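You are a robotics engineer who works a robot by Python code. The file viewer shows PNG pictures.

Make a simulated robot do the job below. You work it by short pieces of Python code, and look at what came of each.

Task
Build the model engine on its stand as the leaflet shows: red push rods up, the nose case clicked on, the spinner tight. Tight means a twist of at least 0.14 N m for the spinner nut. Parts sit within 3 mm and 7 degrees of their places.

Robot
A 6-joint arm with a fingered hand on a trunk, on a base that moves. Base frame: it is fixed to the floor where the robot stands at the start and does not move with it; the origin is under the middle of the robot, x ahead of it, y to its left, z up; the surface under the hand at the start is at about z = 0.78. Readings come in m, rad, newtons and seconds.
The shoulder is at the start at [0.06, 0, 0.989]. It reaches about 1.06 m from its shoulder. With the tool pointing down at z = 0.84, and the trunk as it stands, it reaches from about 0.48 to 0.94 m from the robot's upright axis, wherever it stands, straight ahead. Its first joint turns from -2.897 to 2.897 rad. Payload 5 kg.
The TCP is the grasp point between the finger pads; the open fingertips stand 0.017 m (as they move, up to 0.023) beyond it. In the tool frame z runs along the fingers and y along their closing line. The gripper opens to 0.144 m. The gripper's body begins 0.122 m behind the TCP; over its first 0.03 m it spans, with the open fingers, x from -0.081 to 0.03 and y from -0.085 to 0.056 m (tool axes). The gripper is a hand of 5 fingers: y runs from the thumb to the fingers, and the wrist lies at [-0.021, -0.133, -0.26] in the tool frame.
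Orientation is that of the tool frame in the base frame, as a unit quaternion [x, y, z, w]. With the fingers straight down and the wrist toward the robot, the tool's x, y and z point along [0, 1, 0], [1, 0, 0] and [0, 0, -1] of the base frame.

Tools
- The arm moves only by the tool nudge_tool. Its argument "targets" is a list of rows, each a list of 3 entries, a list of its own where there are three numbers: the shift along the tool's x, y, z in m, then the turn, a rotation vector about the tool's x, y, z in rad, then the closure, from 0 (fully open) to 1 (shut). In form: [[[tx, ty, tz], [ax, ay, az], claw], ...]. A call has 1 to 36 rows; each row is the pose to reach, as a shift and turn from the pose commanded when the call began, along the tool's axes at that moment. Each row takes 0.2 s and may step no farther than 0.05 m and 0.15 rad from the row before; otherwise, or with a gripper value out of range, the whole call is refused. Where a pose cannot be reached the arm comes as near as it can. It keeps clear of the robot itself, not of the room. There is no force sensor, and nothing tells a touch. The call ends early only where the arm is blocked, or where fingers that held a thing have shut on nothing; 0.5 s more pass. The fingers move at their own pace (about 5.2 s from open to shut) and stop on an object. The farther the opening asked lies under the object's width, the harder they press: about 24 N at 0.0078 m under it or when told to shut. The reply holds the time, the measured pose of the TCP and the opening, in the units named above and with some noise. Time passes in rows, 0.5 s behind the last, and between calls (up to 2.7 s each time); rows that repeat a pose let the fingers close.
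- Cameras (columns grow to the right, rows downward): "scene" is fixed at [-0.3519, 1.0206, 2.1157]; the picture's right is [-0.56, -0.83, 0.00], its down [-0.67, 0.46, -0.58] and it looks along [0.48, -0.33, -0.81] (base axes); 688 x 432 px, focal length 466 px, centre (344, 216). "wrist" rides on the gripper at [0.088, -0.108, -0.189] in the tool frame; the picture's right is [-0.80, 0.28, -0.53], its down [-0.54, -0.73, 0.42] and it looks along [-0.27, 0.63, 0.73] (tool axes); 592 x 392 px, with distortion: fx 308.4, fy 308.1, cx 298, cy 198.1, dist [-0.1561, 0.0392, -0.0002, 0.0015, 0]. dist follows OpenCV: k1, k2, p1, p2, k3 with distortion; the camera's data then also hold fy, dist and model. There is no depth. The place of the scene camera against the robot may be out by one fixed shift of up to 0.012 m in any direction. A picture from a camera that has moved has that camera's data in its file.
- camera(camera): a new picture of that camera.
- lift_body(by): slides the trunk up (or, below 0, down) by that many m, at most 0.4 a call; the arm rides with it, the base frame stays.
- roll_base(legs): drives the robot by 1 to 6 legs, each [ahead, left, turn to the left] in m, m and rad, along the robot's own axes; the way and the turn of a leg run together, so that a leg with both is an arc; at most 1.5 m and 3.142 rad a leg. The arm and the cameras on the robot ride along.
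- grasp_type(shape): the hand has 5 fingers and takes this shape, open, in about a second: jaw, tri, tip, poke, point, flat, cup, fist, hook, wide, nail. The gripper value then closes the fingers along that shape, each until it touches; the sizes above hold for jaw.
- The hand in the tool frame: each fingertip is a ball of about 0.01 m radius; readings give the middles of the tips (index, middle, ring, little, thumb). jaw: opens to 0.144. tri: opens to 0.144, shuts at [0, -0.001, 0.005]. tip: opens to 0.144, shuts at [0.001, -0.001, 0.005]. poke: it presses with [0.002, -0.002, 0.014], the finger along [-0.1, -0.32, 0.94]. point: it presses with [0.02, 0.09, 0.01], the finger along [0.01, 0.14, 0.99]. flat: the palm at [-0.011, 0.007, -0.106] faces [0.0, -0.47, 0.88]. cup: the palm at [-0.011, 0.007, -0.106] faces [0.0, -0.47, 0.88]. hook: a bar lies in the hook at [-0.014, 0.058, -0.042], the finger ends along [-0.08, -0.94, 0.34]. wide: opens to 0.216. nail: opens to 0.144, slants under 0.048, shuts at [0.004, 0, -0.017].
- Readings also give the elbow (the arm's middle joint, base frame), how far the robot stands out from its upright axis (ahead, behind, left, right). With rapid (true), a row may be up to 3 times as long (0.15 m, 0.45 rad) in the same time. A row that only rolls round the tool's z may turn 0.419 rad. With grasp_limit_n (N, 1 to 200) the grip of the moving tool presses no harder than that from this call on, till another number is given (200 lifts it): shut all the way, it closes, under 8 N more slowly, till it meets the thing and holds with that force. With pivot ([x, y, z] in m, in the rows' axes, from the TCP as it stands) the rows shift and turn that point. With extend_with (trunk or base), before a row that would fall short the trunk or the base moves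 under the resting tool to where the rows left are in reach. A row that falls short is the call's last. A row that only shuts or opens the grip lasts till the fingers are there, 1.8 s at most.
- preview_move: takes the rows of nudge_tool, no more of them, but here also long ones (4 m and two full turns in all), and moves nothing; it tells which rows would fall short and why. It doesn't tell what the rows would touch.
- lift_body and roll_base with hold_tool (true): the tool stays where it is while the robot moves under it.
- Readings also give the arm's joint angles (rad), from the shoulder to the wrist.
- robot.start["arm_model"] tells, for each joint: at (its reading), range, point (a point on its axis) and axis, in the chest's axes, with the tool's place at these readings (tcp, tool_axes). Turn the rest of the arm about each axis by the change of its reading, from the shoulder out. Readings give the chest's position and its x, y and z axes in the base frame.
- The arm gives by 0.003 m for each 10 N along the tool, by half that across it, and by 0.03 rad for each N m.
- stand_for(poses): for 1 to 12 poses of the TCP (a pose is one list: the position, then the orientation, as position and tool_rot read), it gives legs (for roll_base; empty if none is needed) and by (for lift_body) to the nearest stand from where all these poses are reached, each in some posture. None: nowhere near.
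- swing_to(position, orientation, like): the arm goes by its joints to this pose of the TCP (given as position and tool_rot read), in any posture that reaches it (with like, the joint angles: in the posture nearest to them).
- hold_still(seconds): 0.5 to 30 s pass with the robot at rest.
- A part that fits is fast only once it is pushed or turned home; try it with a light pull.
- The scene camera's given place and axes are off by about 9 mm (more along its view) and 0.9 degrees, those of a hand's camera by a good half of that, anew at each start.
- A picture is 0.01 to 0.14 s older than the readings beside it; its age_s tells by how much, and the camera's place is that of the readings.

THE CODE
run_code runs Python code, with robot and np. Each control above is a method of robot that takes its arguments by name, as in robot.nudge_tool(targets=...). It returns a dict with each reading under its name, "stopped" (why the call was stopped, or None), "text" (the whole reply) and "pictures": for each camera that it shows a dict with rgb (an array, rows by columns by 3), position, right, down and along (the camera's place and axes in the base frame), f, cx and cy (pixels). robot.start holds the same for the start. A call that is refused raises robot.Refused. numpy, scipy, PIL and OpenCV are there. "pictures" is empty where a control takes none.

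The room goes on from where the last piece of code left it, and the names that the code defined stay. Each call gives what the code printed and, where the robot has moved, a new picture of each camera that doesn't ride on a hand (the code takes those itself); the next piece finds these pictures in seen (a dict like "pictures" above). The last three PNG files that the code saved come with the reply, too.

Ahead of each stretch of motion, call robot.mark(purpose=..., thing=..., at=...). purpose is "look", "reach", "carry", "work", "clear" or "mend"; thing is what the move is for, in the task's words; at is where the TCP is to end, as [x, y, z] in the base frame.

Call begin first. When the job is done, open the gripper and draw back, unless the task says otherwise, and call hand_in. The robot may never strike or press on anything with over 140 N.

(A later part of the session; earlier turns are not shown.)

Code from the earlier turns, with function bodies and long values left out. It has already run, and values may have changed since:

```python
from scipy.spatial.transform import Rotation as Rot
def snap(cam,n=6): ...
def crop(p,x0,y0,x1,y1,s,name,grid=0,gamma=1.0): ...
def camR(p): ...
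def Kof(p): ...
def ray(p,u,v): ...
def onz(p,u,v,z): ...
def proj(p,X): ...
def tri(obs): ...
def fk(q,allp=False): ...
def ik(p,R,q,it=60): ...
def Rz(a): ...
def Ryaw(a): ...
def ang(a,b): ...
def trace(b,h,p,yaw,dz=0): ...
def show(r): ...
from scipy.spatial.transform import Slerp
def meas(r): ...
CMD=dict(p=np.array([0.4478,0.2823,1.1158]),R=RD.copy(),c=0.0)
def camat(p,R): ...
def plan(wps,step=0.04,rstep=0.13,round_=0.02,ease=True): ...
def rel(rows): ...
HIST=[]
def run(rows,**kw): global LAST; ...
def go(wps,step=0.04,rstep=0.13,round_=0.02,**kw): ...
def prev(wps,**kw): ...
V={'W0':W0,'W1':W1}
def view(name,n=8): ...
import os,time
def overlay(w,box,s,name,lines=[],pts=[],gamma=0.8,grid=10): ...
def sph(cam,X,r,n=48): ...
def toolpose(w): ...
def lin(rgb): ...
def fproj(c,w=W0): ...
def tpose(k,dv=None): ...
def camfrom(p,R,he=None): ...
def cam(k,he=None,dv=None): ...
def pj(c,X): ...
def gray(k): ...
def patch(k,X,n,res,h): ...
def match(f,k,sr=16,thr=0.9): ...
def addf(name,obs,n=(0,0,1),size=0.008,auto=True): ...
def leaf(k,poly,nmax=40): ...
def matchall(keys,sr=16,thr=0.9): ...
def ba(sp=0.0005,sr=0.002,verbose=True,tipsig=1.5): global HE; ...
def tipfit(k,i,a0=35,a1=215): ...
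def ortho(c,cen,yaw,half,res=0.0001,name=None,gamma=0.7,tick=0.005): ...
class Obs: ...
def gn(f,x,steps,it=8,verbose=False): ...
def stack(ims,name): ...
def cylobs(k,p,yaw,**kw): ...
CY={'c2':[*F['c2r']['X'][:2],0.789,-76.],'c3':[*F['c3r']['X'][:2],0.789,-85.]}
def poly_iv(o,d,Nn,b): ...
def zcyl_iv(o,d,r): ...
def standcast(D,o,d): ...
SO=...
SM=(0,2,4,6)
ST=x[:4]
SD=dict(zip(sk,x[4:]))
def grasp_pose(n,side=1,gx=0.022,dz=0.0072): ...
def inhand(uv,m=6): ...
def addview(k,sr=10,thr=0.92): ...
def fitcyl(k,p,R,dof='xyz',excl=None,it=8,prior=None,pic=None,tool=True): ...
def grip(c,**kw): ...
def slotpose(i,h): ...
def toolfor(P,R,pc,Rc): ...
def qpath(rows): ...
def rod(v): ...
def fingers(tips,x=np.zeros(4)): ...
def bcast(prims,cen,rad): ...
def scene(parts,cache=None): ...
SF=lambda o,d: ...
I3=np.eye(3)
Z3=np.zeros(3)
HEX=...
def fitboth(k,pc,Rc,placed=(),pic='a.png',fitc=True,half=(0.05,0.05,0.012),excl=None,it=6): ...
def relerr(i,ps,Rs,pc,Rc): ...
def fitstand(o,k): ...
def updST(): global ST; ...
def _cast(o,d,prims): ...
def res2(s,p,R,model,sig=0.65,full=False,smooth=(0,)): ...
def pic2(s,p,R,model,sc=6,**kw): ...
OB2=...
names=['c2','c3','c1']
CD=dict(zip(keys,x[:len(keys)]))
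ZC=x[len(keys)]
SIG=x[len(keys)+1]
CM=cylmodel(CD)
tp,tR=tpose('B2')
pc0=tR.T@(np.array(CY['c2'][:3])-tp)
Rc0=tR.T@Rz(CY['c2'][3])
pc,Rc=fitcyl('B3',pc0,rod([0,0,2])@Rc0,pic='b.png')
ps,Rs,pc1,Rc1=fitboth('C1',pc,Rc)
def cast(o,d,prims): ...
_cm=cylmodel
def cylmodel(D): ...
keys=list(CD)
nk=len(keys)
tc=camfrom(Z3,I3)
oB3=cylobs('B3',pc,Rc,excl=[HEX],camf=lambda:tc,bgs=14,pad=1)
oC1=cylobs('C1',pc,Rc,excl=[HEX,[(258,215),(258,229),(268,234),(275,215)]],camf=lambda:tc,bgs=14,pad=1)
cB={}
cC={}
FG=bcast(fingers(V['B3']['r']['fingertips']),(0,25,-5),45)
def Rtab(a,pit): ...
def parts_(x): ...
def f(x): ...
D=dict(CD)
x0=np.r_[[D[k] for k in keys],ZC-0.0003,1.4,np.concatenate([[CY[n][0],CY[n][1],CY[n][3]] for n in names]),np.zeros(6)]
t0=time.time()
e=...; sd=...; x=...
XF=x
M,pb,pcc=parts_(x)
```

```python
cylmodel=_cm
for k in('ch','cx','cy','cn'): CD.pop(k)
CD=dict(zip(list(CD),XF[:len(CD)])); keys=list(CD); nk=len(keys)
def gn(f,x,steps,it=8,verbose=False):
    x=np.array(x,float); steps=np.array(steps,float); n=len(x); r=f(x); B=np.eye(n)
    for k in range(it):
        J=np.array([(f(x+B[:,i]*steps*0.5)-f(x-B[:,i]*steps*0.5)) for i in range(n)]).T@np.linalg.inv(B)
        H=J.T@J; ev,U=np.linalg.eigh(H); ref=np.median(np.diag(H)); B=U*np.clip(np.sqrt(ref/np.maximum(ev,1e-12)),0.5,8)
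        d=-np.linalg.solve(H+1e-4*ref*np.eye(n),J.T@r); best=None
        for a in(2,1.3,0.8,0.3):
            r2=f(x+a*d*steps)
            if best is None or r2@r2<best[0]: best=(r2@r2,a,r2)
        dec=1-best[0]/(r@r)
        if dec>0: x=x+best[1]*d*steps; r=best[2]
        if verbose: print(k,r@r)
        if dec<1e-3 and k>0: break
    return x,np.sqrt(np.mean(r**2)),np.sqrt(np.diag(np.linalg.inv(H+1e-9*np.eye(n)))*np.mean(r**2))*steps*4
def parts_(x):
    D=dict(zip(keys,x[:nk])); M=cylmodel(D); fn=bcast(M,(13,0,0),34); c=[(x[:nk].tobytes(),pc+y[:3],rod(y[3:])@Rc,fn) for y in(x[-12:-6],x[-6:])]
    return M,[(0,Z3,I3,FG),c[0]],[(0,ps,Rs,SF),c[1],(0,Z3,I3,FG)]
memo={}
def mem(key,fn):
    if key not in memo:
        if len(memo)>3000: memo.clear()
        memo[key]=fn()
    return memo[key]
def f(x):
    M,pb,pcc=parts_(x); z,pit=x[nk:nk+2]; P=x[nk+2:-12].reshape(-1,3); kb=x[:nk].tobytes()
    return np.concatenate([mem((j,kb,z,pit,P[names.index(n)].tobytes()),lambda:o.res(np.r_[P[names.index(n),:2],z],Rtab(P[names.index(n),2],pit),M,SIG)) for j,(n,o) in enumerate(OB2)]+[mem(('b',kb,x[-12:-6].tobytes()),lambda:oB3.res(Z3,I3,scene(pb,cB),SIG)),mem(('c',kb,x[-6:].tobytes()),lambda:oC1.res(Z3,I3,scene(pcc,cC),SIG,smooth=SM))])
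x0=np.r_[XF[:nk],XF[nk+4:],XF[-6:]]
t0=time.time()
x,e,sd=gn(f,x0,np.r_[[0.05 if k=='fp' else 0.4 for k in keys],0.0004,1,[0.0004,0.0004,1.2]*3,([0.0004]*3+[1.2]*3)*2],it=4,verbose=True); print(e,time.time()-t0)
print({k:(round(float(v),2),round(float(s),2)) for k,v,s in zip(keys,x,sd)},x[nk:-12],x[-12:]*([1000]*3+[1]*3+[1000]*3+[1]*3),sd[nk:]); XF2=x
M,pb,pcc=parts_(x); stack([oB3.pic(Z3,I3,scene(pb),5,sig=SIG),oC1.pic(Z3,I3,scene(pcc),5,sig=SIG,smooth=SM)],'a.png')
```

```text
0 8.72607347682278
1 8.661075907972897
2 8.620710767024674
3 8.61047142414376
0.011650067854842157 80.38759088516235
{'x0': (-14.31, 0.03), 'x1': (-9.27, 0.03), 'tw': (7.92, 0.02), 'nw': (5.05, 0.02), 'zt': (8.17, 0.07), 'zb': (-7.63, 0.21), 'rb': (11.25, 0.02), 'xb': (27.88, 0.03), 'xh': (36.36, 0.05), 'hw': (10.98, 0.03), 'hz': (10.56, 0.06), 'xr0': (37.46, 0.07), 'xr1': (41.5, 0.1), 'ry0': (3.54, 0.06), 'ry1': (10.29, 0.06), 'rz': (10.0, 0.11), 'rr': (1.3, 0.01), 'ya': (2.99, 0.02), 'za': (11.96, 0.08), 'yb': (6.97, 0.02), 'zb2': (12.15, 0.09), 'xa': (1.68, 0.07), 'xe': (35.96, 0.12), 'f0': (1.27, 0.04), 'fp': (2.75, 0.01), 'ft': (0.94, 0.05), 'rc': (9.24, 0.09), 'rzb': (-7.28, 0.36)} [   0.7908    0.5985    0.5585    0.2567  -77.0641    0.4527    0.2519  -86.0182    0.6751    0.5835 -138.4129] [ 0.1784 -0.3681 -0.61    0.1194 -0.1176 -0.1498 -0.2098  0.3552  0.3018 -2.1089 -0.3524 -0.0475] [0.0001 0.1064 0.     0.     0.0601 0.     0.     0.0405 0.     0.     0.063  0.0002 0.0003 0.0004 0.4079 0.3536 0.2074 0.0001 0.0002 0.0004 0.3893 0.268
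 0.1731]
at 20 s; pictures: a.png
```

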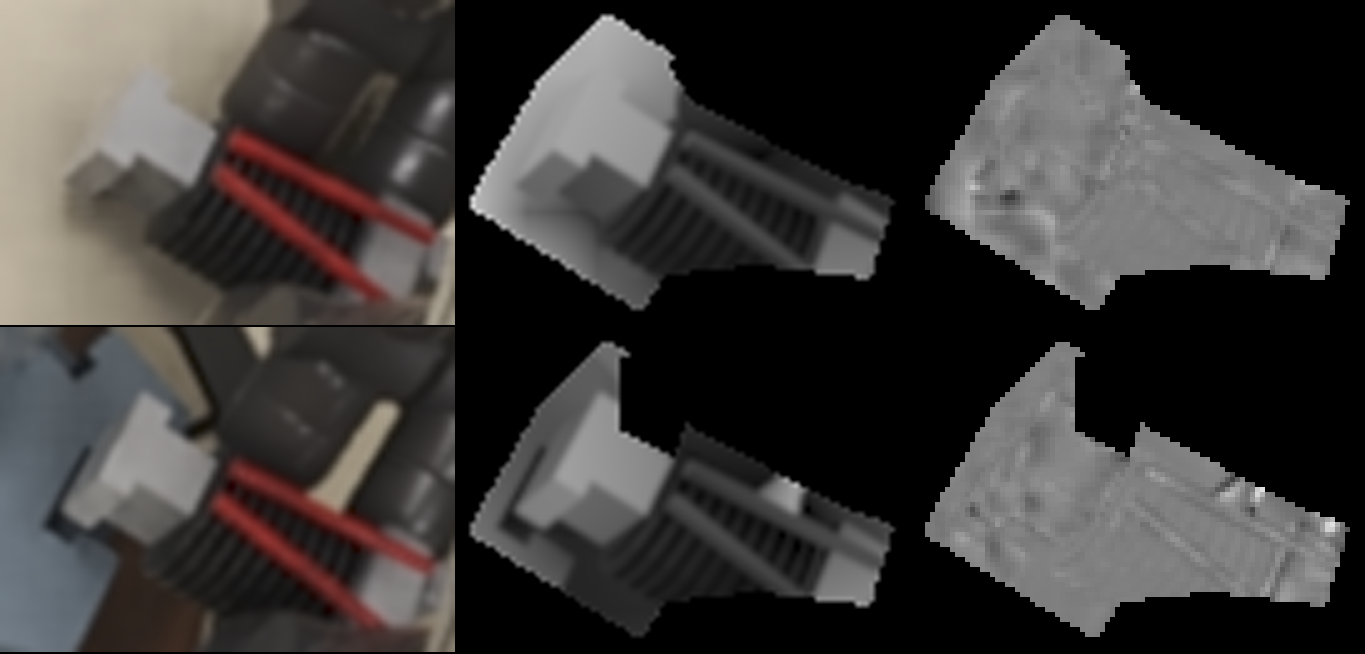

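```python
x=XF2; CD=dict(zip(keys,x[:nk])); CD['zb']=-7.8; ZC=x[nk]
for n,P in zip(names,x[nk+2:-12].reshape(-1,3)): CY[n]=[P[0],P[1],ZC,P[2]]
CM=cylmodel(CD); CF=bcast(CM,(13,0,0),34); pc,Rc=pc+x[-6:-3],rod(x[-3:])@Rc
# refit slot dims in C1
tc=camfrom(Z3,I3); sh=pj(tc,ps+Rs@[0,0,0.05]); shx=[sh+[a,b] for a,b in((-14,8),(0,-12),(12,-12),(12,2),(-4,16))]
o1=Obs('C1',ps+Rs@[0,0,-0.012],(0.065,0.065,0.012),Rs,ss=3,excl=[HEX,shx],bgs=20,camf=lambda:tc); c1={}
kk=['ap','r0','r1','tw','nw','dep','H','ri','ro','rt','rb','br','bt','sr']
def f(x):
    D=dict(SD); D.update(zip(kk,x[4:])); fn=lambda o,d:standcast(D,o,d); tp,tR=tpose('C1')
    return np.concatenate([o.res(x[:3],Rz(x[3]),lambda a,b:fn(a,b)[0],SIG,smooth=SM) for o in SO]+[o1.res(Z3,I3,scene([(x.tobytes(),tR.T@(x[:3]-tp),tR.T@Rz(x[3]),fn),(0,pc,Rc,CF)],c1),SIG,smooth=SM)])
x,e,sd=gn(f,np.r_[ST,[SD[k] for k in kk]],np.r_[[0.0005]*3,0.8,[0.5]*len(kk)],it=3); print(e,x[:4],dict(zip(kk,np.round(x[4:],2)))); SD.update(zip(kk,x[4:])); ST=x[:4]
RS=(SD['r0']+SD['r1'])/2; XFOOT=(CD['x0']+CD['x1'])/2; RO=(RS-XFOOT)/1000; FB=np.array([XFOOT,0,CD['zb']])/1000; print(RS,XFOOT,RO)
def relerr(i,ps,Rs,pc,Rc):
    Ri=Rs@Rz(72*i); foot=Ri.T@(pc+Rc@FB-ps)*1000-[RS,0,0]; rv=np.degrees(Rot.from_matrix(Ri.T@Rc).as_rotvec())
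    print('foot bottom vs slot mouth (radial, lateral, up) mm',np.round(foot,2),'roll,pitch,yaw',np.round(rv,2)); return foot,rv
def servo(i,h,ps,Rs,pc,Rc,off=(0,0)):
    """commanded pose that puts the foot's bottom h over the mouth of slot i"""
    Ri=Rs@Rz(72*i); dR=Ri@Rc.T; dp=ps+Ri@[RS/1000+off[0],off[1],h]-dR@(pc+Rc@FB)
    return CMD['p']+CMD['R']@dp,CMD['R']@dR
ps,Rs,_,_=fitboth('C1',pc,Rc,fitc=False,pic=None,half=(0.06,0.06,0.012)); relerr(0,ps,Rs,pc,Rc)
```

```text
0.010159614808593452 [  0.6395   0.0588   0.8444 200.0531] {'ap': np.float64(33.86), 'r0': np.float64(20.49), 'r1': np.float64(26.29), 'tw': np.float64(8.43), 'nw': np.float64(5.33), 'dep': np.float64(16.79), 'H': np.float64(24.02), 'ri': np.float64(59.16), 'ro': np.float64(72.67), 'rt': np.float64(-19.71), 'rb': np.float64(-23.69), 'br': np.float64(69.33), 'bt': np.float64(-52.72), 'sr': np.float64(3.95)}
23.388607983049596 -11.791096396612705 0.035179704379662294
stand shift [ 0.0259  0.0139 -0.0385] [ 0.1011 -0.0316  0.0146] e 0.0095 sd [0.0124 0.0197 0.0405]
cyl shift [0. 0. 0.] [0. 0. 0.] e 0 sd [0. 0. 0.] [0. 0. 0.]
foot bottom vs slot mouth (radial, lateral, up) mm [-0.35 -0.52  8.4 ] roll,pitch,yaw [2.47 0.03 0.14]
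at 20 s; pictures: none, as the robot has not moved
```

```python
def lin_rows(p,R,n,c=None):
    sl=Slerp([0,1],Rot.from_matrix([CMD['R'],R])); c=CMD['c'] if c is None else c
    return [(CMD['p']+(p-CMD['p'])*s,sl(s).as_matrix(),CMD['c']+(c-CMD['c'])*s) for s in np.linspace(0,1,n+1)[1:]]
def dev(k):
    p,R=toolpose(V[k]); c=V[k]['cmd']; print(k,'cam-cmd mm',np.round((p-c['p'])*1000,2),'deg',np.round(np.degrees(Rot.from_matrix(R@c['R'].T).as_rotvec()),2))
dev('C1'); p,R=servo(0,0.0018,ps,Rs,pc,Rc); print(p-CMD['p'])
run(lin_rows(p,R,3)); view('C2',12); dev('C2')
ps,Rs,pc2,Rc2=fitboth('C2',pc,Rc,half=(0.06,0.06,0.012),it=4); relerr(0,ps,Rs,pc2,Rc2); relerr(0,ps,Rs,pc,Rc)
```

```text
C1 cam-cmd mm [ 1.36 -0.84 -1.28] deg [ 0.2   0.32 -0.08]
[ 0.0001 -0.0011 -0.0066]
t 21.0 stopped None pos [0.5856, 0.0401, 0.8618] rot [0.981, 0.196, 0.011, -0.01] w 0.0199 q [0.367, 0.26, 0.0, 1.904, -0.953, 0.744, 1.171]
  rows 3 meas-cmd mm [0.7 0.5 0.1] deg [-0.28  0.16  0.04]
C2 cam-cmd mm [2.31 0.5  1.08] deg [-0.29  0.18  0.09]
stand shift [ 2.2358  0.3849 -0.4745] [ 0.0563 -0.0936  0.0325] e 0.0097 sd [0.0122 0.0188 0.0381]
cyl shift [-0.0729  0.1448  0.2844] [-0.2258 -0.2618  0.0303] e 0.0109 sd [0.1115 0.1982 0.3355] [0.3134 0.2345 0.1512]
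foot bottom vs slot mouth (radial, lateral, up) mm [ 0.88 -0.73  3.1 ] roll,pitch,yaw [ 0.71 -0.29  0.17]
foot bottom vs slot mouth (radial, lateral, up) mm [ 0.79 -0.91  3.44] roll,pitch,yaw [ 0.47 -0.03  0.2 ]
at 21 s; pictures: scene, a.png
```

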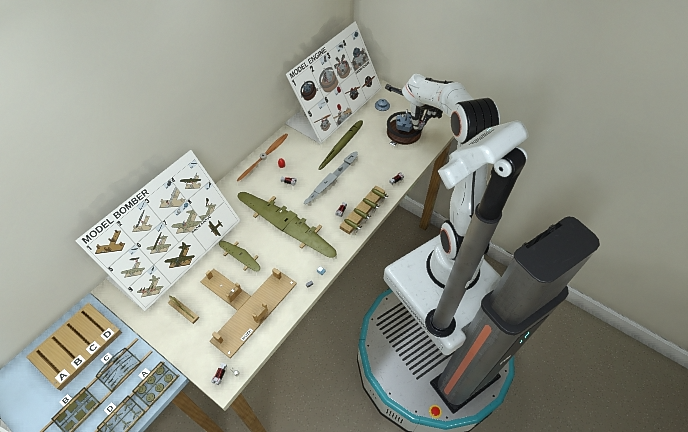

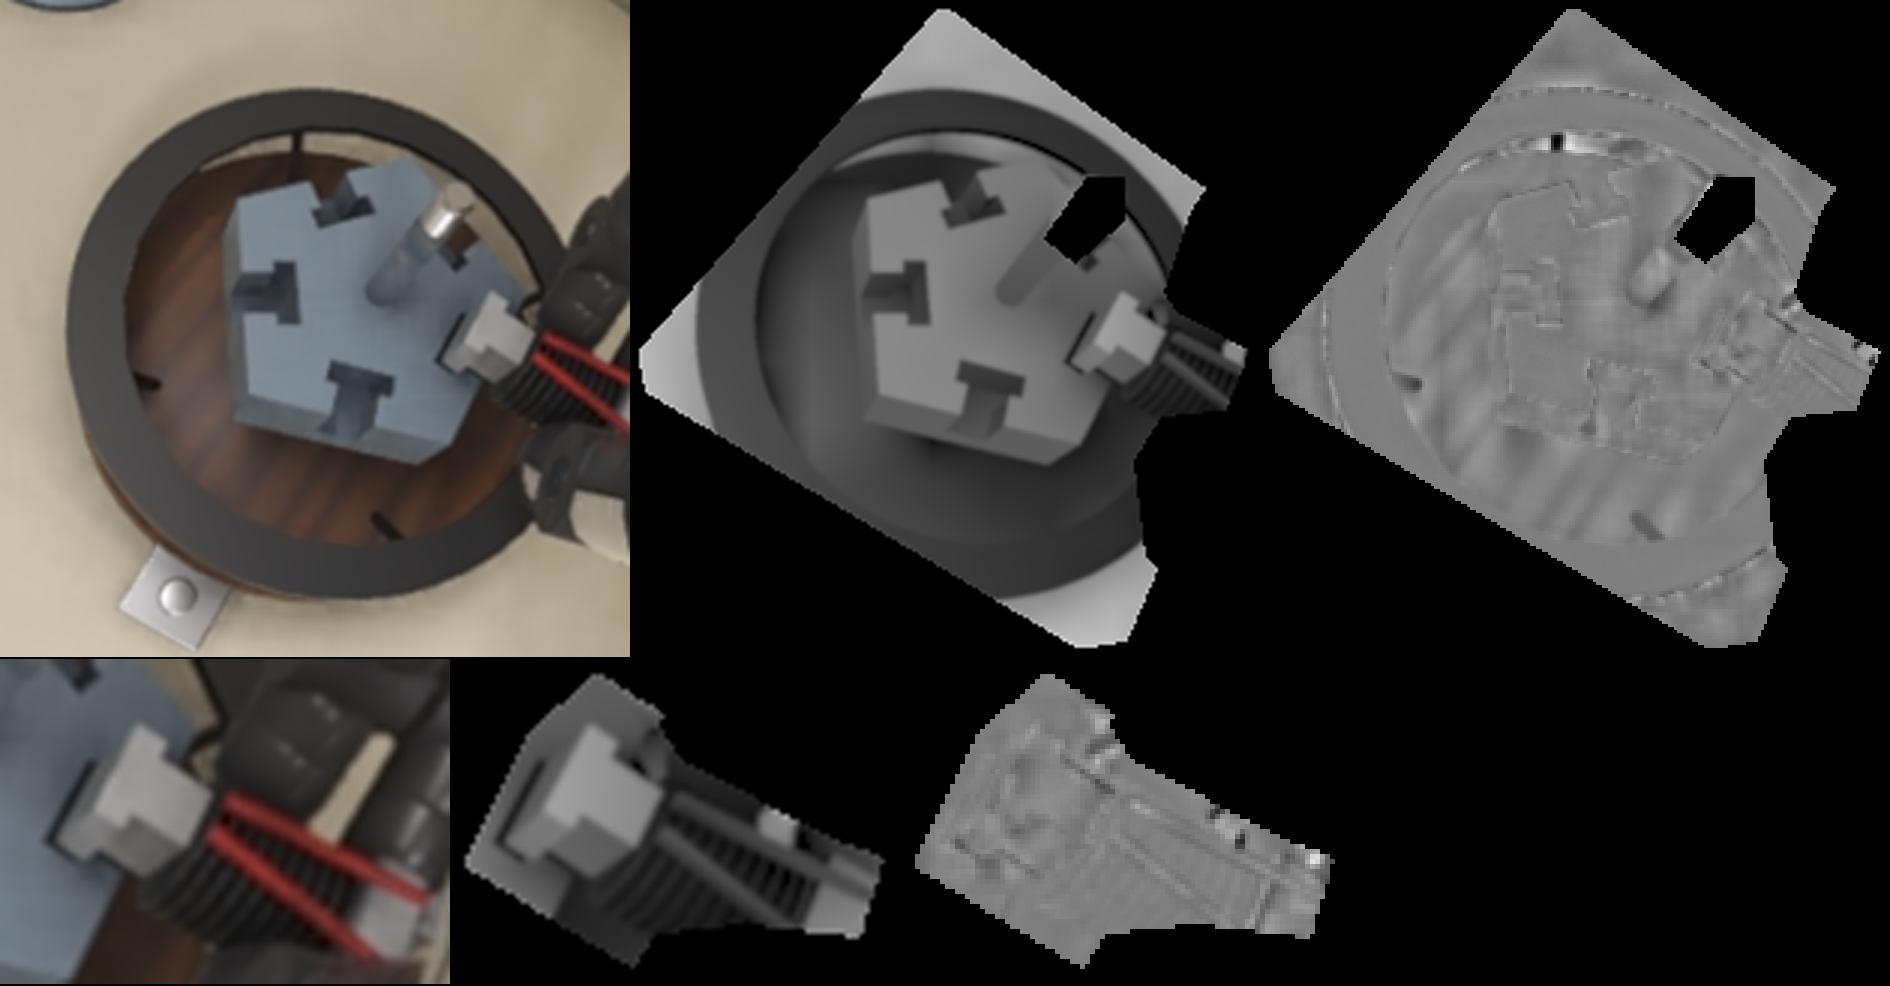

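```python
CH=np.mean([h[1]['chest position'] for h in HIST],0); print(CH)
def truepose(k):
    if 'stand' in V[k]:
        ps_,Rs_=V[k]['stand']; R=Rz(ST[3])@Rs_.T; return ST[:3]-R@ps_,R
    return tpose(k)
def qof(p,R,q): return ik(p-CH,R,q)[0]
JJ=[0,1,3,4,5,6]; qprev=None
for k in('W1','A1','B1','B2','C1','C2'):
    c=V[k]['cmd']; qm=np.array(V[k]['r']['joint angles']); qc=qof(c['p'],c['R'],qm); p,R=truepose(k); qt=qof(p,R,qm); pf,Rf=fk(qm)
    print(k,'true-cmd',np.round((p-c['p'])*1000,2),np.round(np.degrees(Rot.from_matrix(R@c['R'].T).as_rotvec()),2),'read-true',np.round((V[k]['r']['position']-p)*1000,2),'fk-true',np.round((pf+CH-p)*1000,2),np.round(np.degrees(Rot.from_matrix(Rf@R.T).as_rotvec()),2))
    print('    q true-cmd',np.round((qt-qc)[JJ]*1000,1),'read-cmd',np.round((qm-qc)[JJ]*1000,1),'move',None if qprev is None else np.round((qc-qprev)[JJ]*1000)); qprev=qc
for h in HIST: print(h[1]['chest position'],h[1]['chest axes'],h[1]['trunk travel left (down, up)'])
```

```text
[-0.0095  0.3237  0.9884]
W1 true-cmd [-0.08 -0.41  0.48] [-0.04  0.11  0.04] read-true [-0.22  0.41 -0.38] fk-true [-0.34 -2.98 -0.22] [ 0.06 -0.1  -0.04]
    q true-cmd [ 0.9  1.7 -3.  -1.4  3.9 -2.7] read-cmd [ 13.    1.3  -1.5   8.4   3.1 -16.2] move None
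A1 true-cmd [ 1.63 -0.84 -0.71] [ 0.19 -0.02  0.03] read-true [ 0.17 -0.46  0.51] fk-true [-0.6  -2.2   0.13] [0.11 0.01 0.  ]
    q true-cmd [ 1.7  6.4 -4.8  4.9  0.7 -3.9] read-cmd [  7.8   9.1  -7.9   9.4   4.9 -12.8] move [ 321.  425. -200.  216. -224. -180.]
B1 true-cmd [-1.53 -0.17  0.87] [-0.01  0.33 -0.12] read-true [0.13 0.37 0.73] fk-true [-0.   -2.31  0.41] [ 0.1  -0.06 -0.03]
    q true-cmd [ -0.2  -2.5  -1.5 -14.5   6.5  12.9] read-cmd [ 6.2 -1.2 -3.4 -9.9 11.   3.3] move [-225.  103.  256.  431. -262. -487.]
B2 true-cmd [-1.3  -1.04 -1.27] [-0.07  0.05 -0.06] read-true [ 1.84 -0.3  -0.07] fk-true [ 0.03 -1.38 -0.14] [-0.    0.03 -0.  ]
    q true-cmd [ 2.3  0.3  3.2  4.9 -1.9 -6.2] read-cmd [ 5.3  1.8  1.3  2.6  0.4 -7.4] move [  13.  150.  125.  456. -246. -338.]
C1 true-cmd [ 1.15 -0.63 -1.21] [ 0.15  0.21 -0.09] read-true [ 1.52 -0.59 -0.6 ] fk-true [-0.78 -1.01 -0.58] [ 0.11 -0.05 -0.06]
    q true-cmd [ 0.7  7.1 -7.8  5.3  4.  -7.3] read-cmd [ 4.1  6.8 -6.3  8.2  0.1 -8. ] move [   10.    65.  -279. -1976.   313.  2844.]
C2 true-cmd [ 0.08 -0.02  0.46] [-0.31  0.07  0.12] read-true [ 0.62  0.53 -0.39] fk-true [-0.59 -1.33 -0.31] [ 0.11 -0.03 -0.06]
    q true-cmd [-2.5 -0.6  0.9 -9.1  2.   4.7] read-cmd [ 1.3 -0.2  0.7 -4.9 -0.7  1.4] move [ 19.  21. -26.  79.   1. -77.]
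[-0.0097, 0.3236, 0.9884] [[1.0, 0.0007, -0.0006], [-0.0007, 1.0, 0.0001], [0.0006, -0.0001, 1.0]] [-0.398, 0.192]
[-0.0096, 0.3239, 0.9884] [[1.0, 0.0008, -0.0007], [-0.0008, 1.0, -0.0001], [0.0007, 0.0001, 1.0]] [-0.398, 0.192]
[-0.0095, 0.3238, 0.9884] [[1.0, 0.0008, -0.0008], [-0.0008, 1.0, -0.0001], [0.0008, 0.0001, 1.0]] [-0.398, 0.192]
[-0.0095, 0.3238, 0.9884] [[1.0, 0.0008, -0.0008], [-0.0008, 1.0, -0.0001], [0.0008, 0.0001, 1.0]] [-0.398, 0.192]
[-0.0093, 0.3236, 0.9884] [[1.0, 0.0008, -0.001], [-0.0008, 1.0, 0.0002], [0.001, -0.0002, 1.0]] [-0.398, 0.192]
[-0.0093, 0.3235, 0.9884] [[1.0, 0.0008, -0.001], [-0.0008, 1.0, 0.0002], [0.001, -0.0002, 1.0]] [-0.398, 0.192]
at 21 s; pictures: none, as the robot has not moved
```

```python
pc=(pc+pc2)/2; Rc=Rot.from_matrix([Rc,Rc2]).mean().as_matrix()
def jerr(k):
    c=V[k]['cmd']; qm=np.array(V[k]['r']['joint angles']); qc=qof(c['p'],c['R'],qm); p,R=truepose(k); qt=qof(p,R,qm); pf,Rf=fk(qm)
    print(k,'true-cmd',np.round((p-c['p'])*1000,2),np.round(np.degrees(Rot.from_matrix(R@c['R'].T).as_rotvec()),2),'read-true',np.round((V[k]['r']['position']-p)*1000,2),'fk-true',np.round((pf+CH-p)*1000,2),np.round(np.degrees(Rot.from_matrix(Rf@R.T).as_rotvec()),2))
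    print('    q true-cmd',np.round((qt-qc)[JJ]*1000,1),'read-cmd',np.round((qm-qc)[JJ]*1000,1),'qc',np.round(qc[JJ]*1000,1))
p,R=servo(0,0.0014,ps,Rs,pc,Rc); print(p-CMD['p'])
run(lin_rows(p,R,2)); view('C3',12); dev('C3')
ps,Rs,_,_=fitboth('C3',pc,Rc,half=(0.06,0.06,0.012),it=4,fitc=False); relerr(0,ps,Rs,pc,Rc); jerr('C2'); jerr('C3')
```

```text
[ 0.001  -0.0005 -0.002 ]
t 21.6 stopped None pos [0.5859, 0.0377, 0.8597] rot [0.98, 0.197, 0.014, -0.02] w 0.0199 q [0.377, 0.267, 0.0, 1.894, -0.918, 0.74, 1.141]
  rows 2 meas-cmd mm [-0.  -1.4 -0.1] deg [ 0.3  -0.01  0.37]
C3 cam-cmd mm [ 1.29 -1.03  0.46] deg [0.1  0.17 0.34]
stand shift [0.9889 0.7163 0.5008] [ 0.066  -0.0638 -0.1194] e 0.0097 sd [0.0119 0.0184 0.0387]
cyl shift [0. 0. 0.] [0. 0. 0.] e 0 sd [0. 0. 0.] [0. 0. 0.]
foot bottom vs slot mouth (radial, lateral, up) mm [0.23 0.41 1.9 ] roll,pitch,yaw [-0.36  0.12  0.1 ]
C2 true-cmd [ 0.08 -0.02  0.46] [-0.31  0.07  0.12] read-true [ 0.62  0.53 -0.39] fk-true [-0.59 -1.33 -0.31] [ 0.11 -0.03 -0.06]
    q true-cmd [-2.5 -0.6  0.9 -9.1  2.   4.7] read-cmd [ 1.3 -0.2  0.7 -4.9 -0.7  1.4] qc [ 365.7  260.2 1903.3 -948.1  744.7 1169.6]
C3 true-cmd [ 0.03 -0.65  0.89] [0.07 0.09 0.22] read-true [-0.06 -0.72 -0.94] fk-true [-1.01 -1.29 -0.52] [ 0.14 -0.05 -0.07]
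    q true-cmd [  2.3  -0.3  -2.6   6.8  -0.  -12.1] read-cmd [  6.6  -0.8  -1.1  11.4  -4.1 -14.8] qc [ 370.4  267.8 1895.1 -929.4  744.1 1155.8]
at 22 s; pictures: scene, a.png
```

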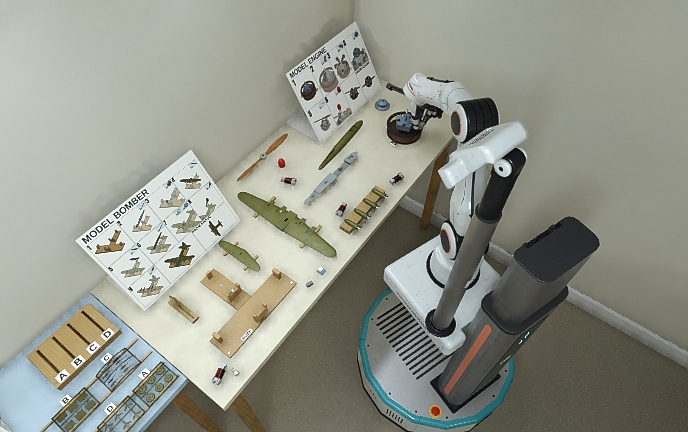

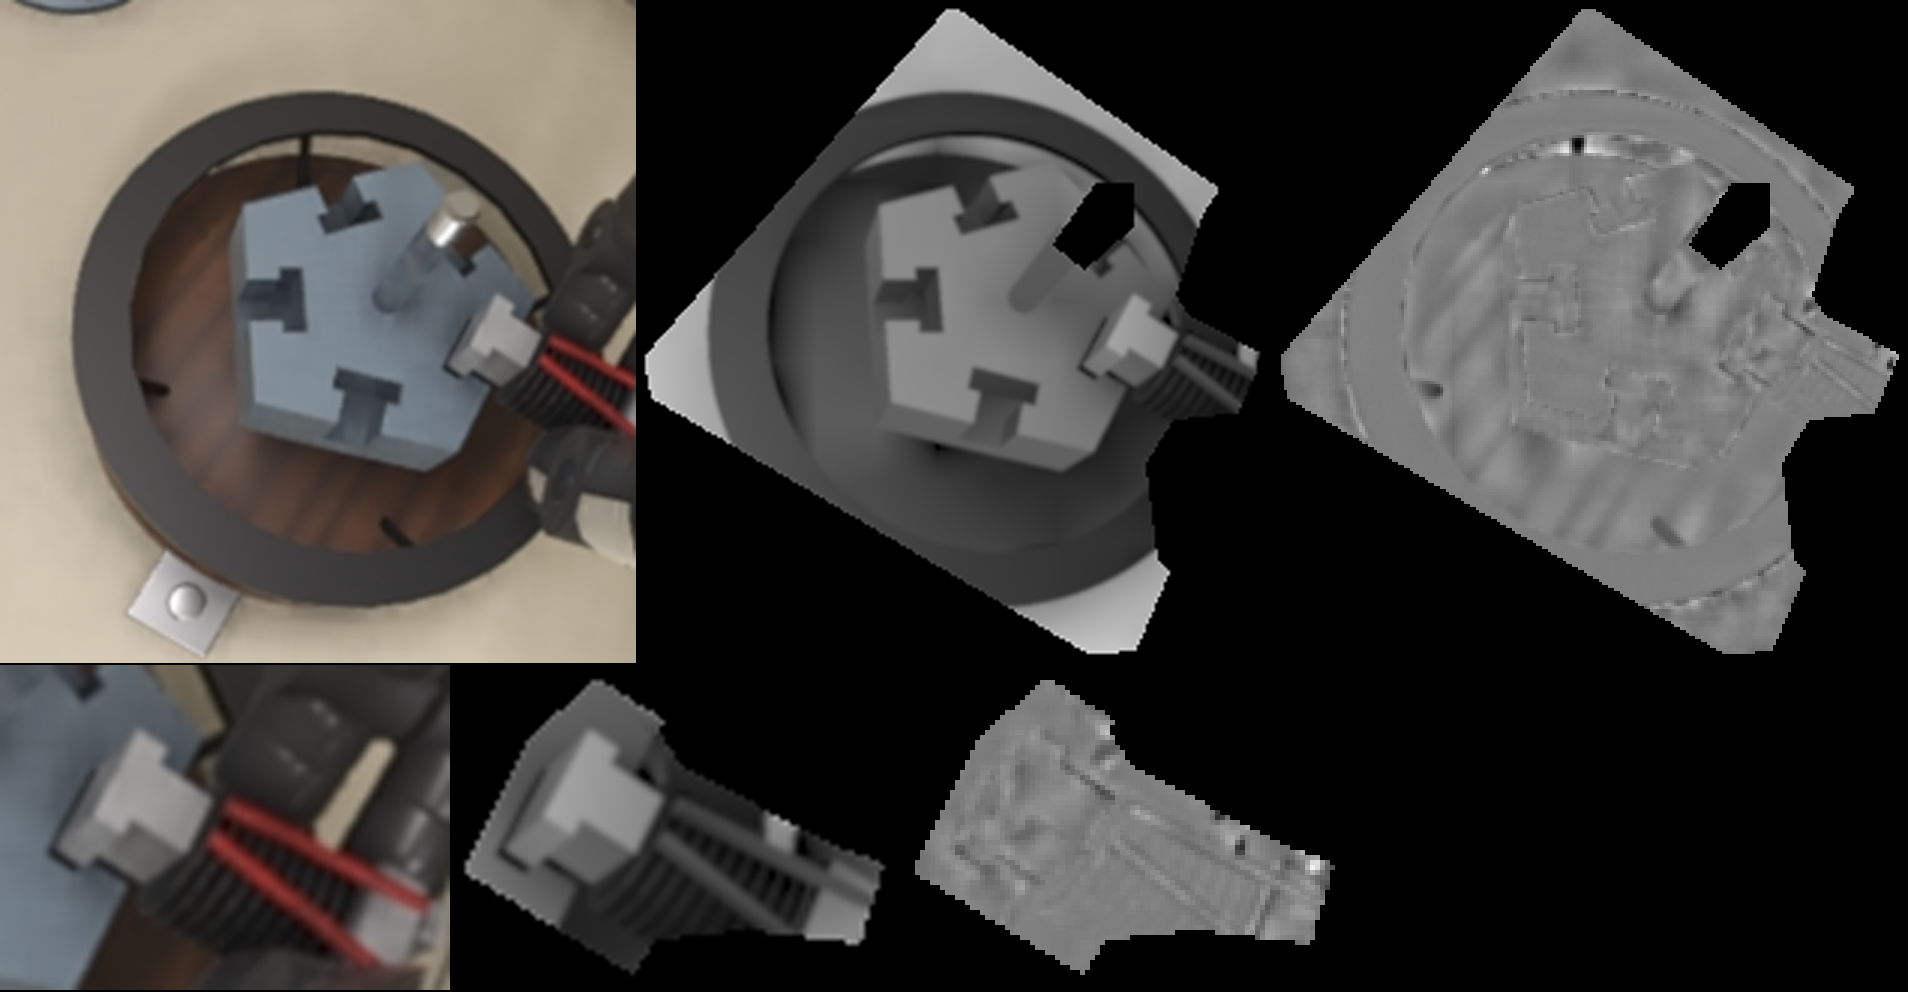

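```python
def shift(i,d): return CMD['p']+Rz(ST[3]+72*i)@np.array(d)/1000
run(lin_rows(shift(0,[-0.2,-0.15,-2.9]),CMD['R'],3)); view('C4',12); dev('C4')
ps,Rs,pc2,Rc2=fitboth('C4',pc,Rc,half=(0.06,0.06,0.012),it=4); relerr(0,ps,Rs,pc2,Rc2); relerr(0,ps,Rs,pc,Rc); jerr('C4')
```

```text
t 22.4 stopped None pos [0.5866, 0.0393, 0.8576] rot [0.98, 0.197, 0.014, -0.02] w 0.0199 q [0.375, 0.269, 0.0, 1.897, -0.923, 0.735, 1.15]
  rows 3 meas-cmd mm [0.5 0.  0.7] deg [ 0.3  -0.01  0.37]
C4 cam-cmd mm [-0.24 -0.22  0.99] deg [0.13 0.17 0.3 ]
stand shift [ 0.0544 -0.0024  0.6217] [ 0.052  -0.063  -0.0629] e 0.0091 sd [0.0115 0.0169 0.0347]
cyl shift [-0.0749 -0.0276  0.2297] [ 0.7761 -0.1757  0.2129] e 0.0101 sd [0.1165 0.1884 0.3143] [0.3328 0.2733 0.1723]
foot bottom vs slot mouth (radial, lateral, up) mm [ 0.32 -0.41 -0.61] roll,pitch,yaw [-1.17 -0.09 -0.06]
foot bottom vs slot mouth (radial, lateral, up) mm [ 0.22 -0.31 -0.33] roll,pitch,yaw [-0.4   0.12  0.12]
C4 true-cmd [-0.34 -0.2   1.55] [0.11 0.09 0.24] read-true [ 0.87  0.22 -0.81] fk-true [-0.3  -1.02 -0.19] [ 0.05 -0.11  0.  ]
    q true-cmd [  2.2  -2.4  -1.9   9.    1.  -15. ] read-cmd [  5.1  -2.9  -0.6  11.   -3.7 -15.1] qc [ 369.9  271.9 1897.6 -934.   738.7 1165.1]
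at 22 s; pictures: scene, a.png
```

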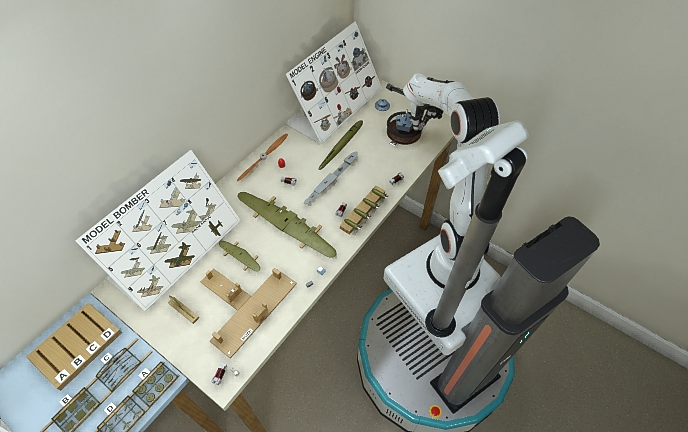

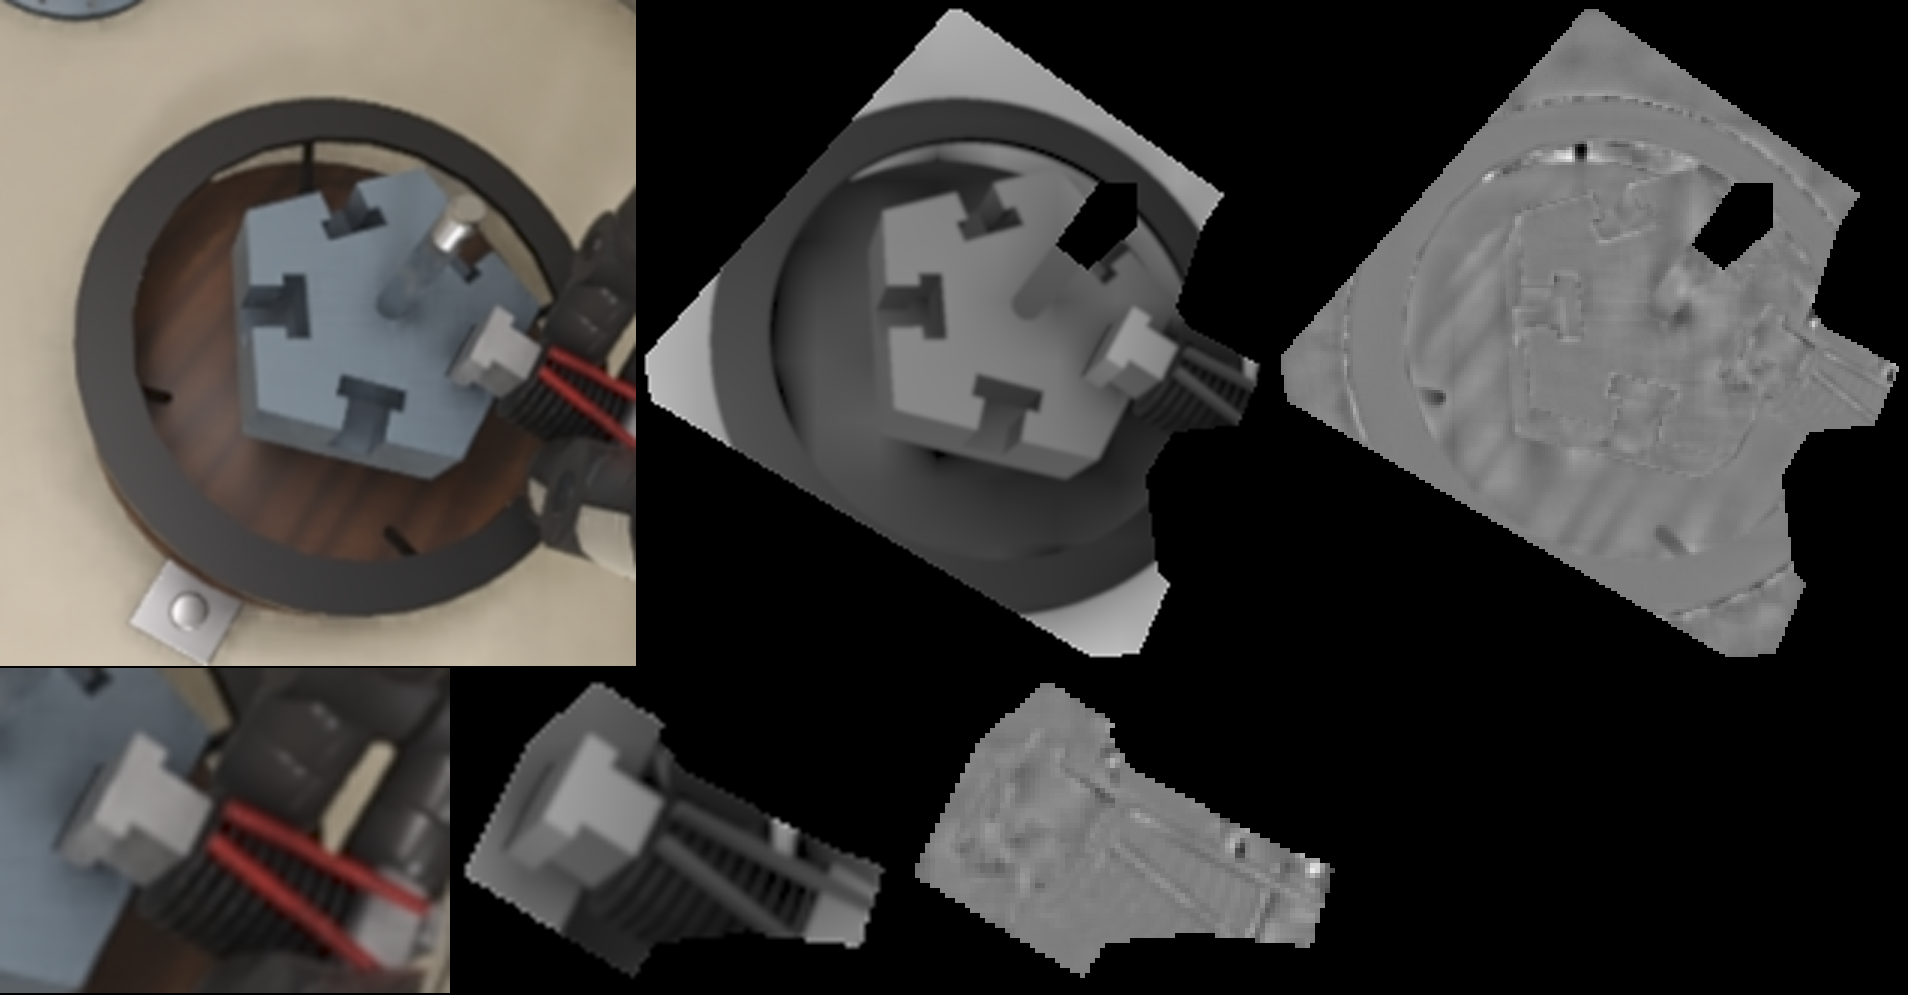

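```python
run(lin_rows(shift(0,[-0.25,0.3,-3]),CMD['R'],3)); view('C5',12); dev('C5')
ps,Rs,pc2,Rc2=fitboth('C5',pc,Rc,half=(0.06,0.06,0.012),it=4); relerr(0,ps,Rs,pc2,Rc2); relerr(0,ps,Rs,pc,Rc); jerr('C5'); print(LAST['fingertips'])
```

```text
t 23.3 stopped None pos [0.5857, 0.0385, 0.8534] rot [0.98, 0.197, 0.014, -0.02] w 0.0199 q [0.377, 0.276, 0.0, 1.899, -0.929, 0.728, 1.159]
  rows 3 meas-cmd mm [-0.7 -0.6 -0.5] deg [ 0.3  -0.01  0.37]
C5 cam-cmd mm [ 0.14 -1.99 -0.13] deg [0.1  0.17 0.23]
stand shift [0.07   1.3865 0.6646] [ 0.0165 -0.1091  0.0055] e 0.0091 sd [0.0109 0.0164 0.0338]
cyl shift [ 0.1642 -0.6965 -0.6854] [ 1.6632 -0.1245  0.1712] e 0.0094 sd [0.1408 0.224  0.3565] [0.3631 0.3367 0.1872]
foot bottom vs slot mouth (radial, lateral, up) mm [ 0.21 -0.4  -3.72] roll,pitch,yaw [-2.06 -0.05  0.  ]
foot bottom vs slot mouth (radial, lateral, up) mm [ 0.29  0.48 -4.4 ] roll,pitch,yaw [-0.4   0.16  0.12]
C5 true-cmd [-0.48 -0.77  0.47] [0.13 0.07 0.23] read-true [-0.23  0.19 -0.92] fk-true [-0.94 -1.5  -0.39] [-0.    0.04  0.01]
    q true-cmd [  3.6  -1.   -0.8   8.4  -2.5 -12.5] read-cmd [  7.   -0.9   0.1   9.3  -5.1 -14.9] qc [ 370.   276.9 1898.9 -938.3  733.1 1173.9]
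[[0.0117, 0.0199, 0.0051], [-0.0128, 0.0198, 0.0043], [-0.0369, -0.0066, -0.093], [-0.0529, -0.0074, -0.0998], [0.0002, -0.019, 0.0036]]
at 23 s; pictures: scene, a.png
```

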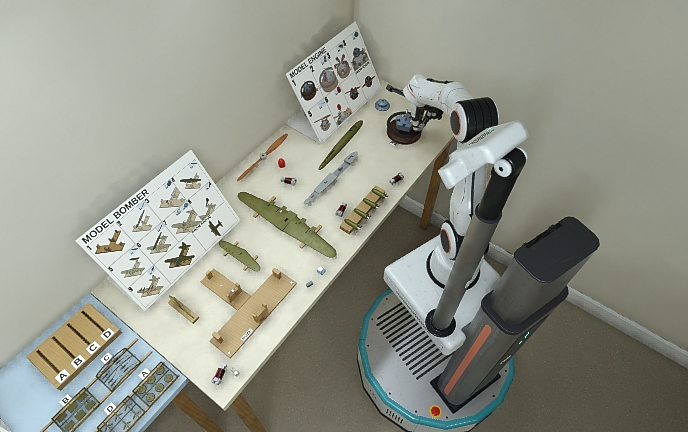

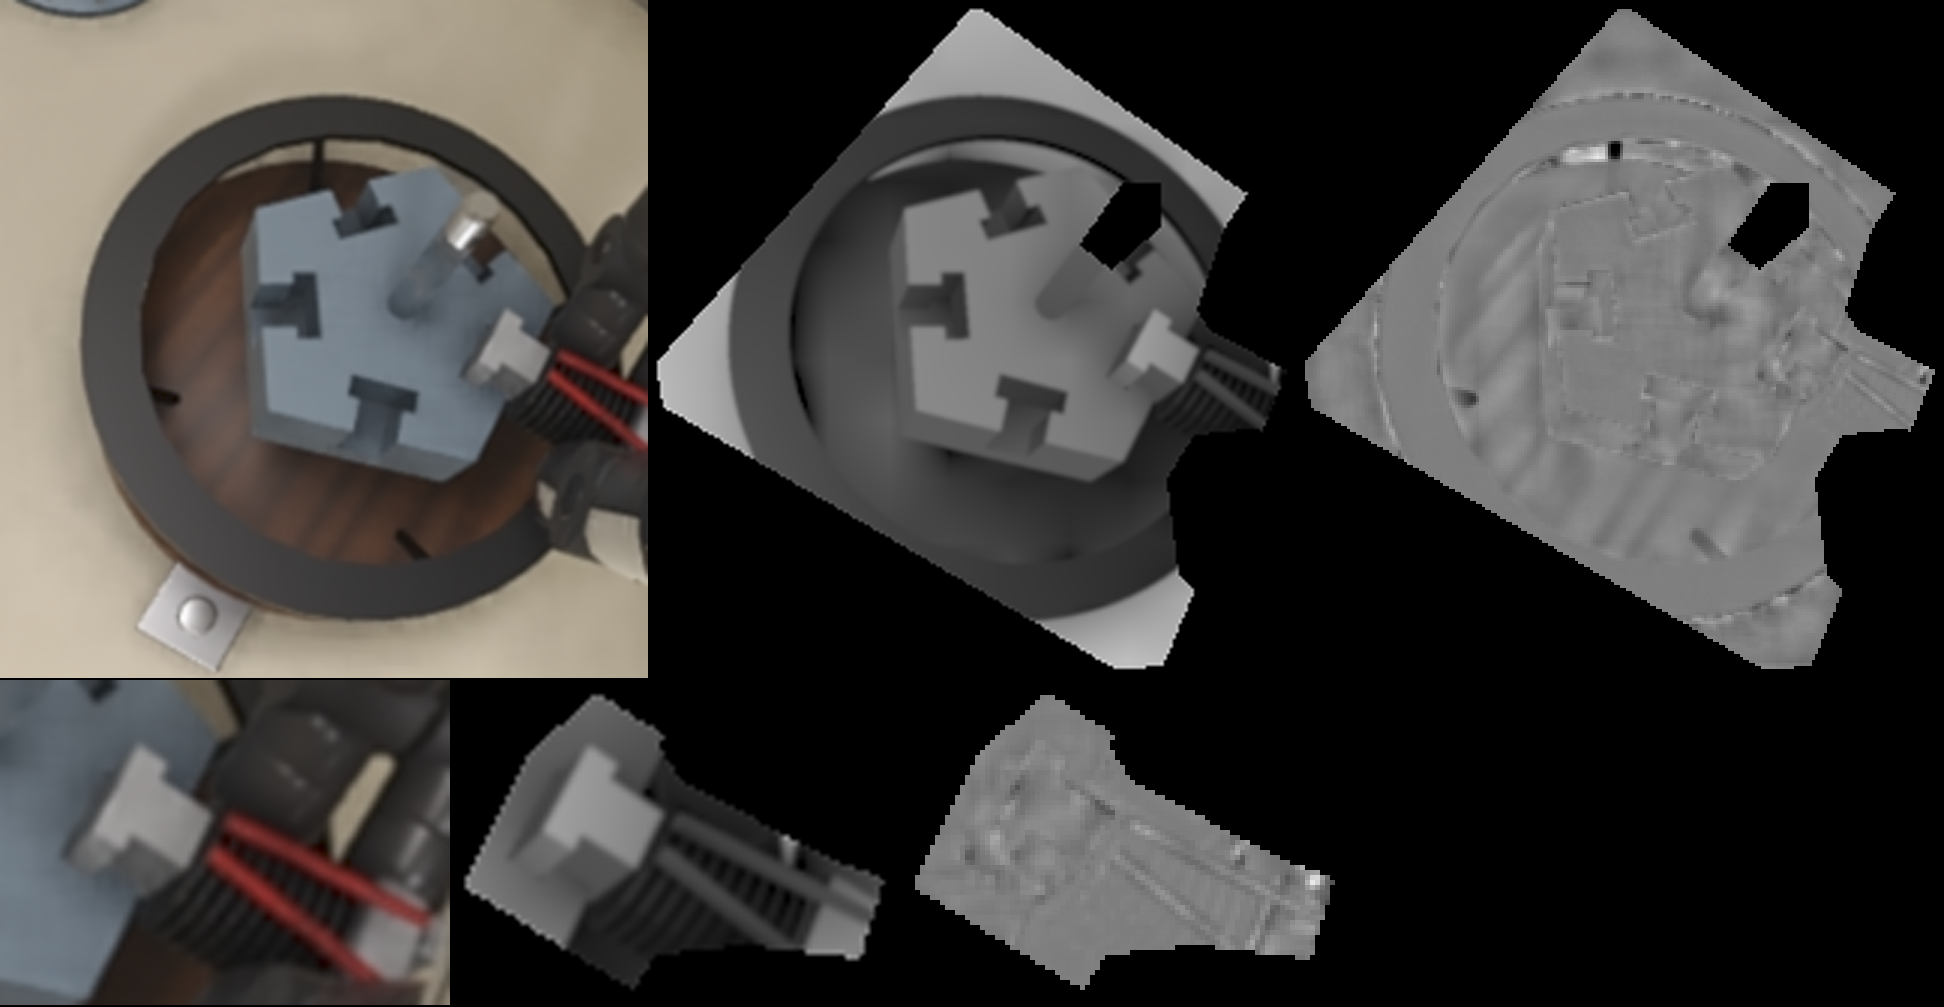

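```python
run(lin_rows(shift(0,[0.1,0,-12.0]),CMD['R'],5)); view('C6',12); dev('C6')
ps,Rs,pc2,Rc2=fitboth('C6',pc,Rc,half=(0.06,0.06,0.012),it=4); relerr(0,ps,Rs,pc2,Rc2); relerr(0,ps,Rs,pc,Rc); jerr('C6'); print(LAST['fingertips'])
crop(V['C6'],160,145,340,290,7,'b.png',10,0.7);
```

```text
t 24.5 stopped None pos [0.5855, 0.0384, 0.8425] rot [0.98, 0.195, 0.014, -0.018] w 0.0199 q [0.375, 0.291, 0.0, 1.909, -0.949, 0.705, 1.201]
  rows 5 meas-cmd mm [-0.8 -0.6  0.6] deg [ 0.08 -0.05  0.14]
C6 cam-cmd mm [0.03 0.07 1.53] deg [0.1  0.12 0.38]
stand shift [ 0.6581 -0.2809 -0.0624] [ 0.0641 -0.0815 -0.1147] e 0.009 sd [0.0104 0.0164 0.032 ]
cyl shift [-0.3081 -0.2805  0.4426] [ 1.3394 -1.2054  0.4585] e 0.0087 sd [0.1192 0.1962 0.2936] [0.3998 0.3375 0.1981]
foot bottom vs slot mouth (radial, lateral, up) mm [  0.74  -0.32 -16.2 ] roll,pitch,yaw [-1.64 -1.1  -0.24]
foot bottom vs slot mouth (radial, lateral, up) mm [  0.26   0.06 -15.5 ] roll,pitch,yaw [-0.35  0.18  0.14]
C6 true-cmd [-0.51 -0.33  1.36] [0.08 0.03 0.26] read-true [-0.31 -0.31 -0.71] fk-true [ 0.21 -0.99  0.01] [ 0.04 -0.13 -0.07]
    q true-cmd [  2.6  -3.2   0.2   7.7  -1.8 -12.3] read-cmd [  4.8  -2.8  -0.2   9.1  -4.9 -11.4] qc [ 370.2  293.8 1909.2 -958.1  709.9 1212.4]
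[[0.0117, 0.0199, 0.0051], [-0.0128, 0.0198, 0.0043], [-0.0369, -0.0066, -0.093], [-0.0529, -0.0074, -0.0998], [0.0002, -0.019, 0.0036]]
at 24 s; pictures: scene, a.png, b.png
```

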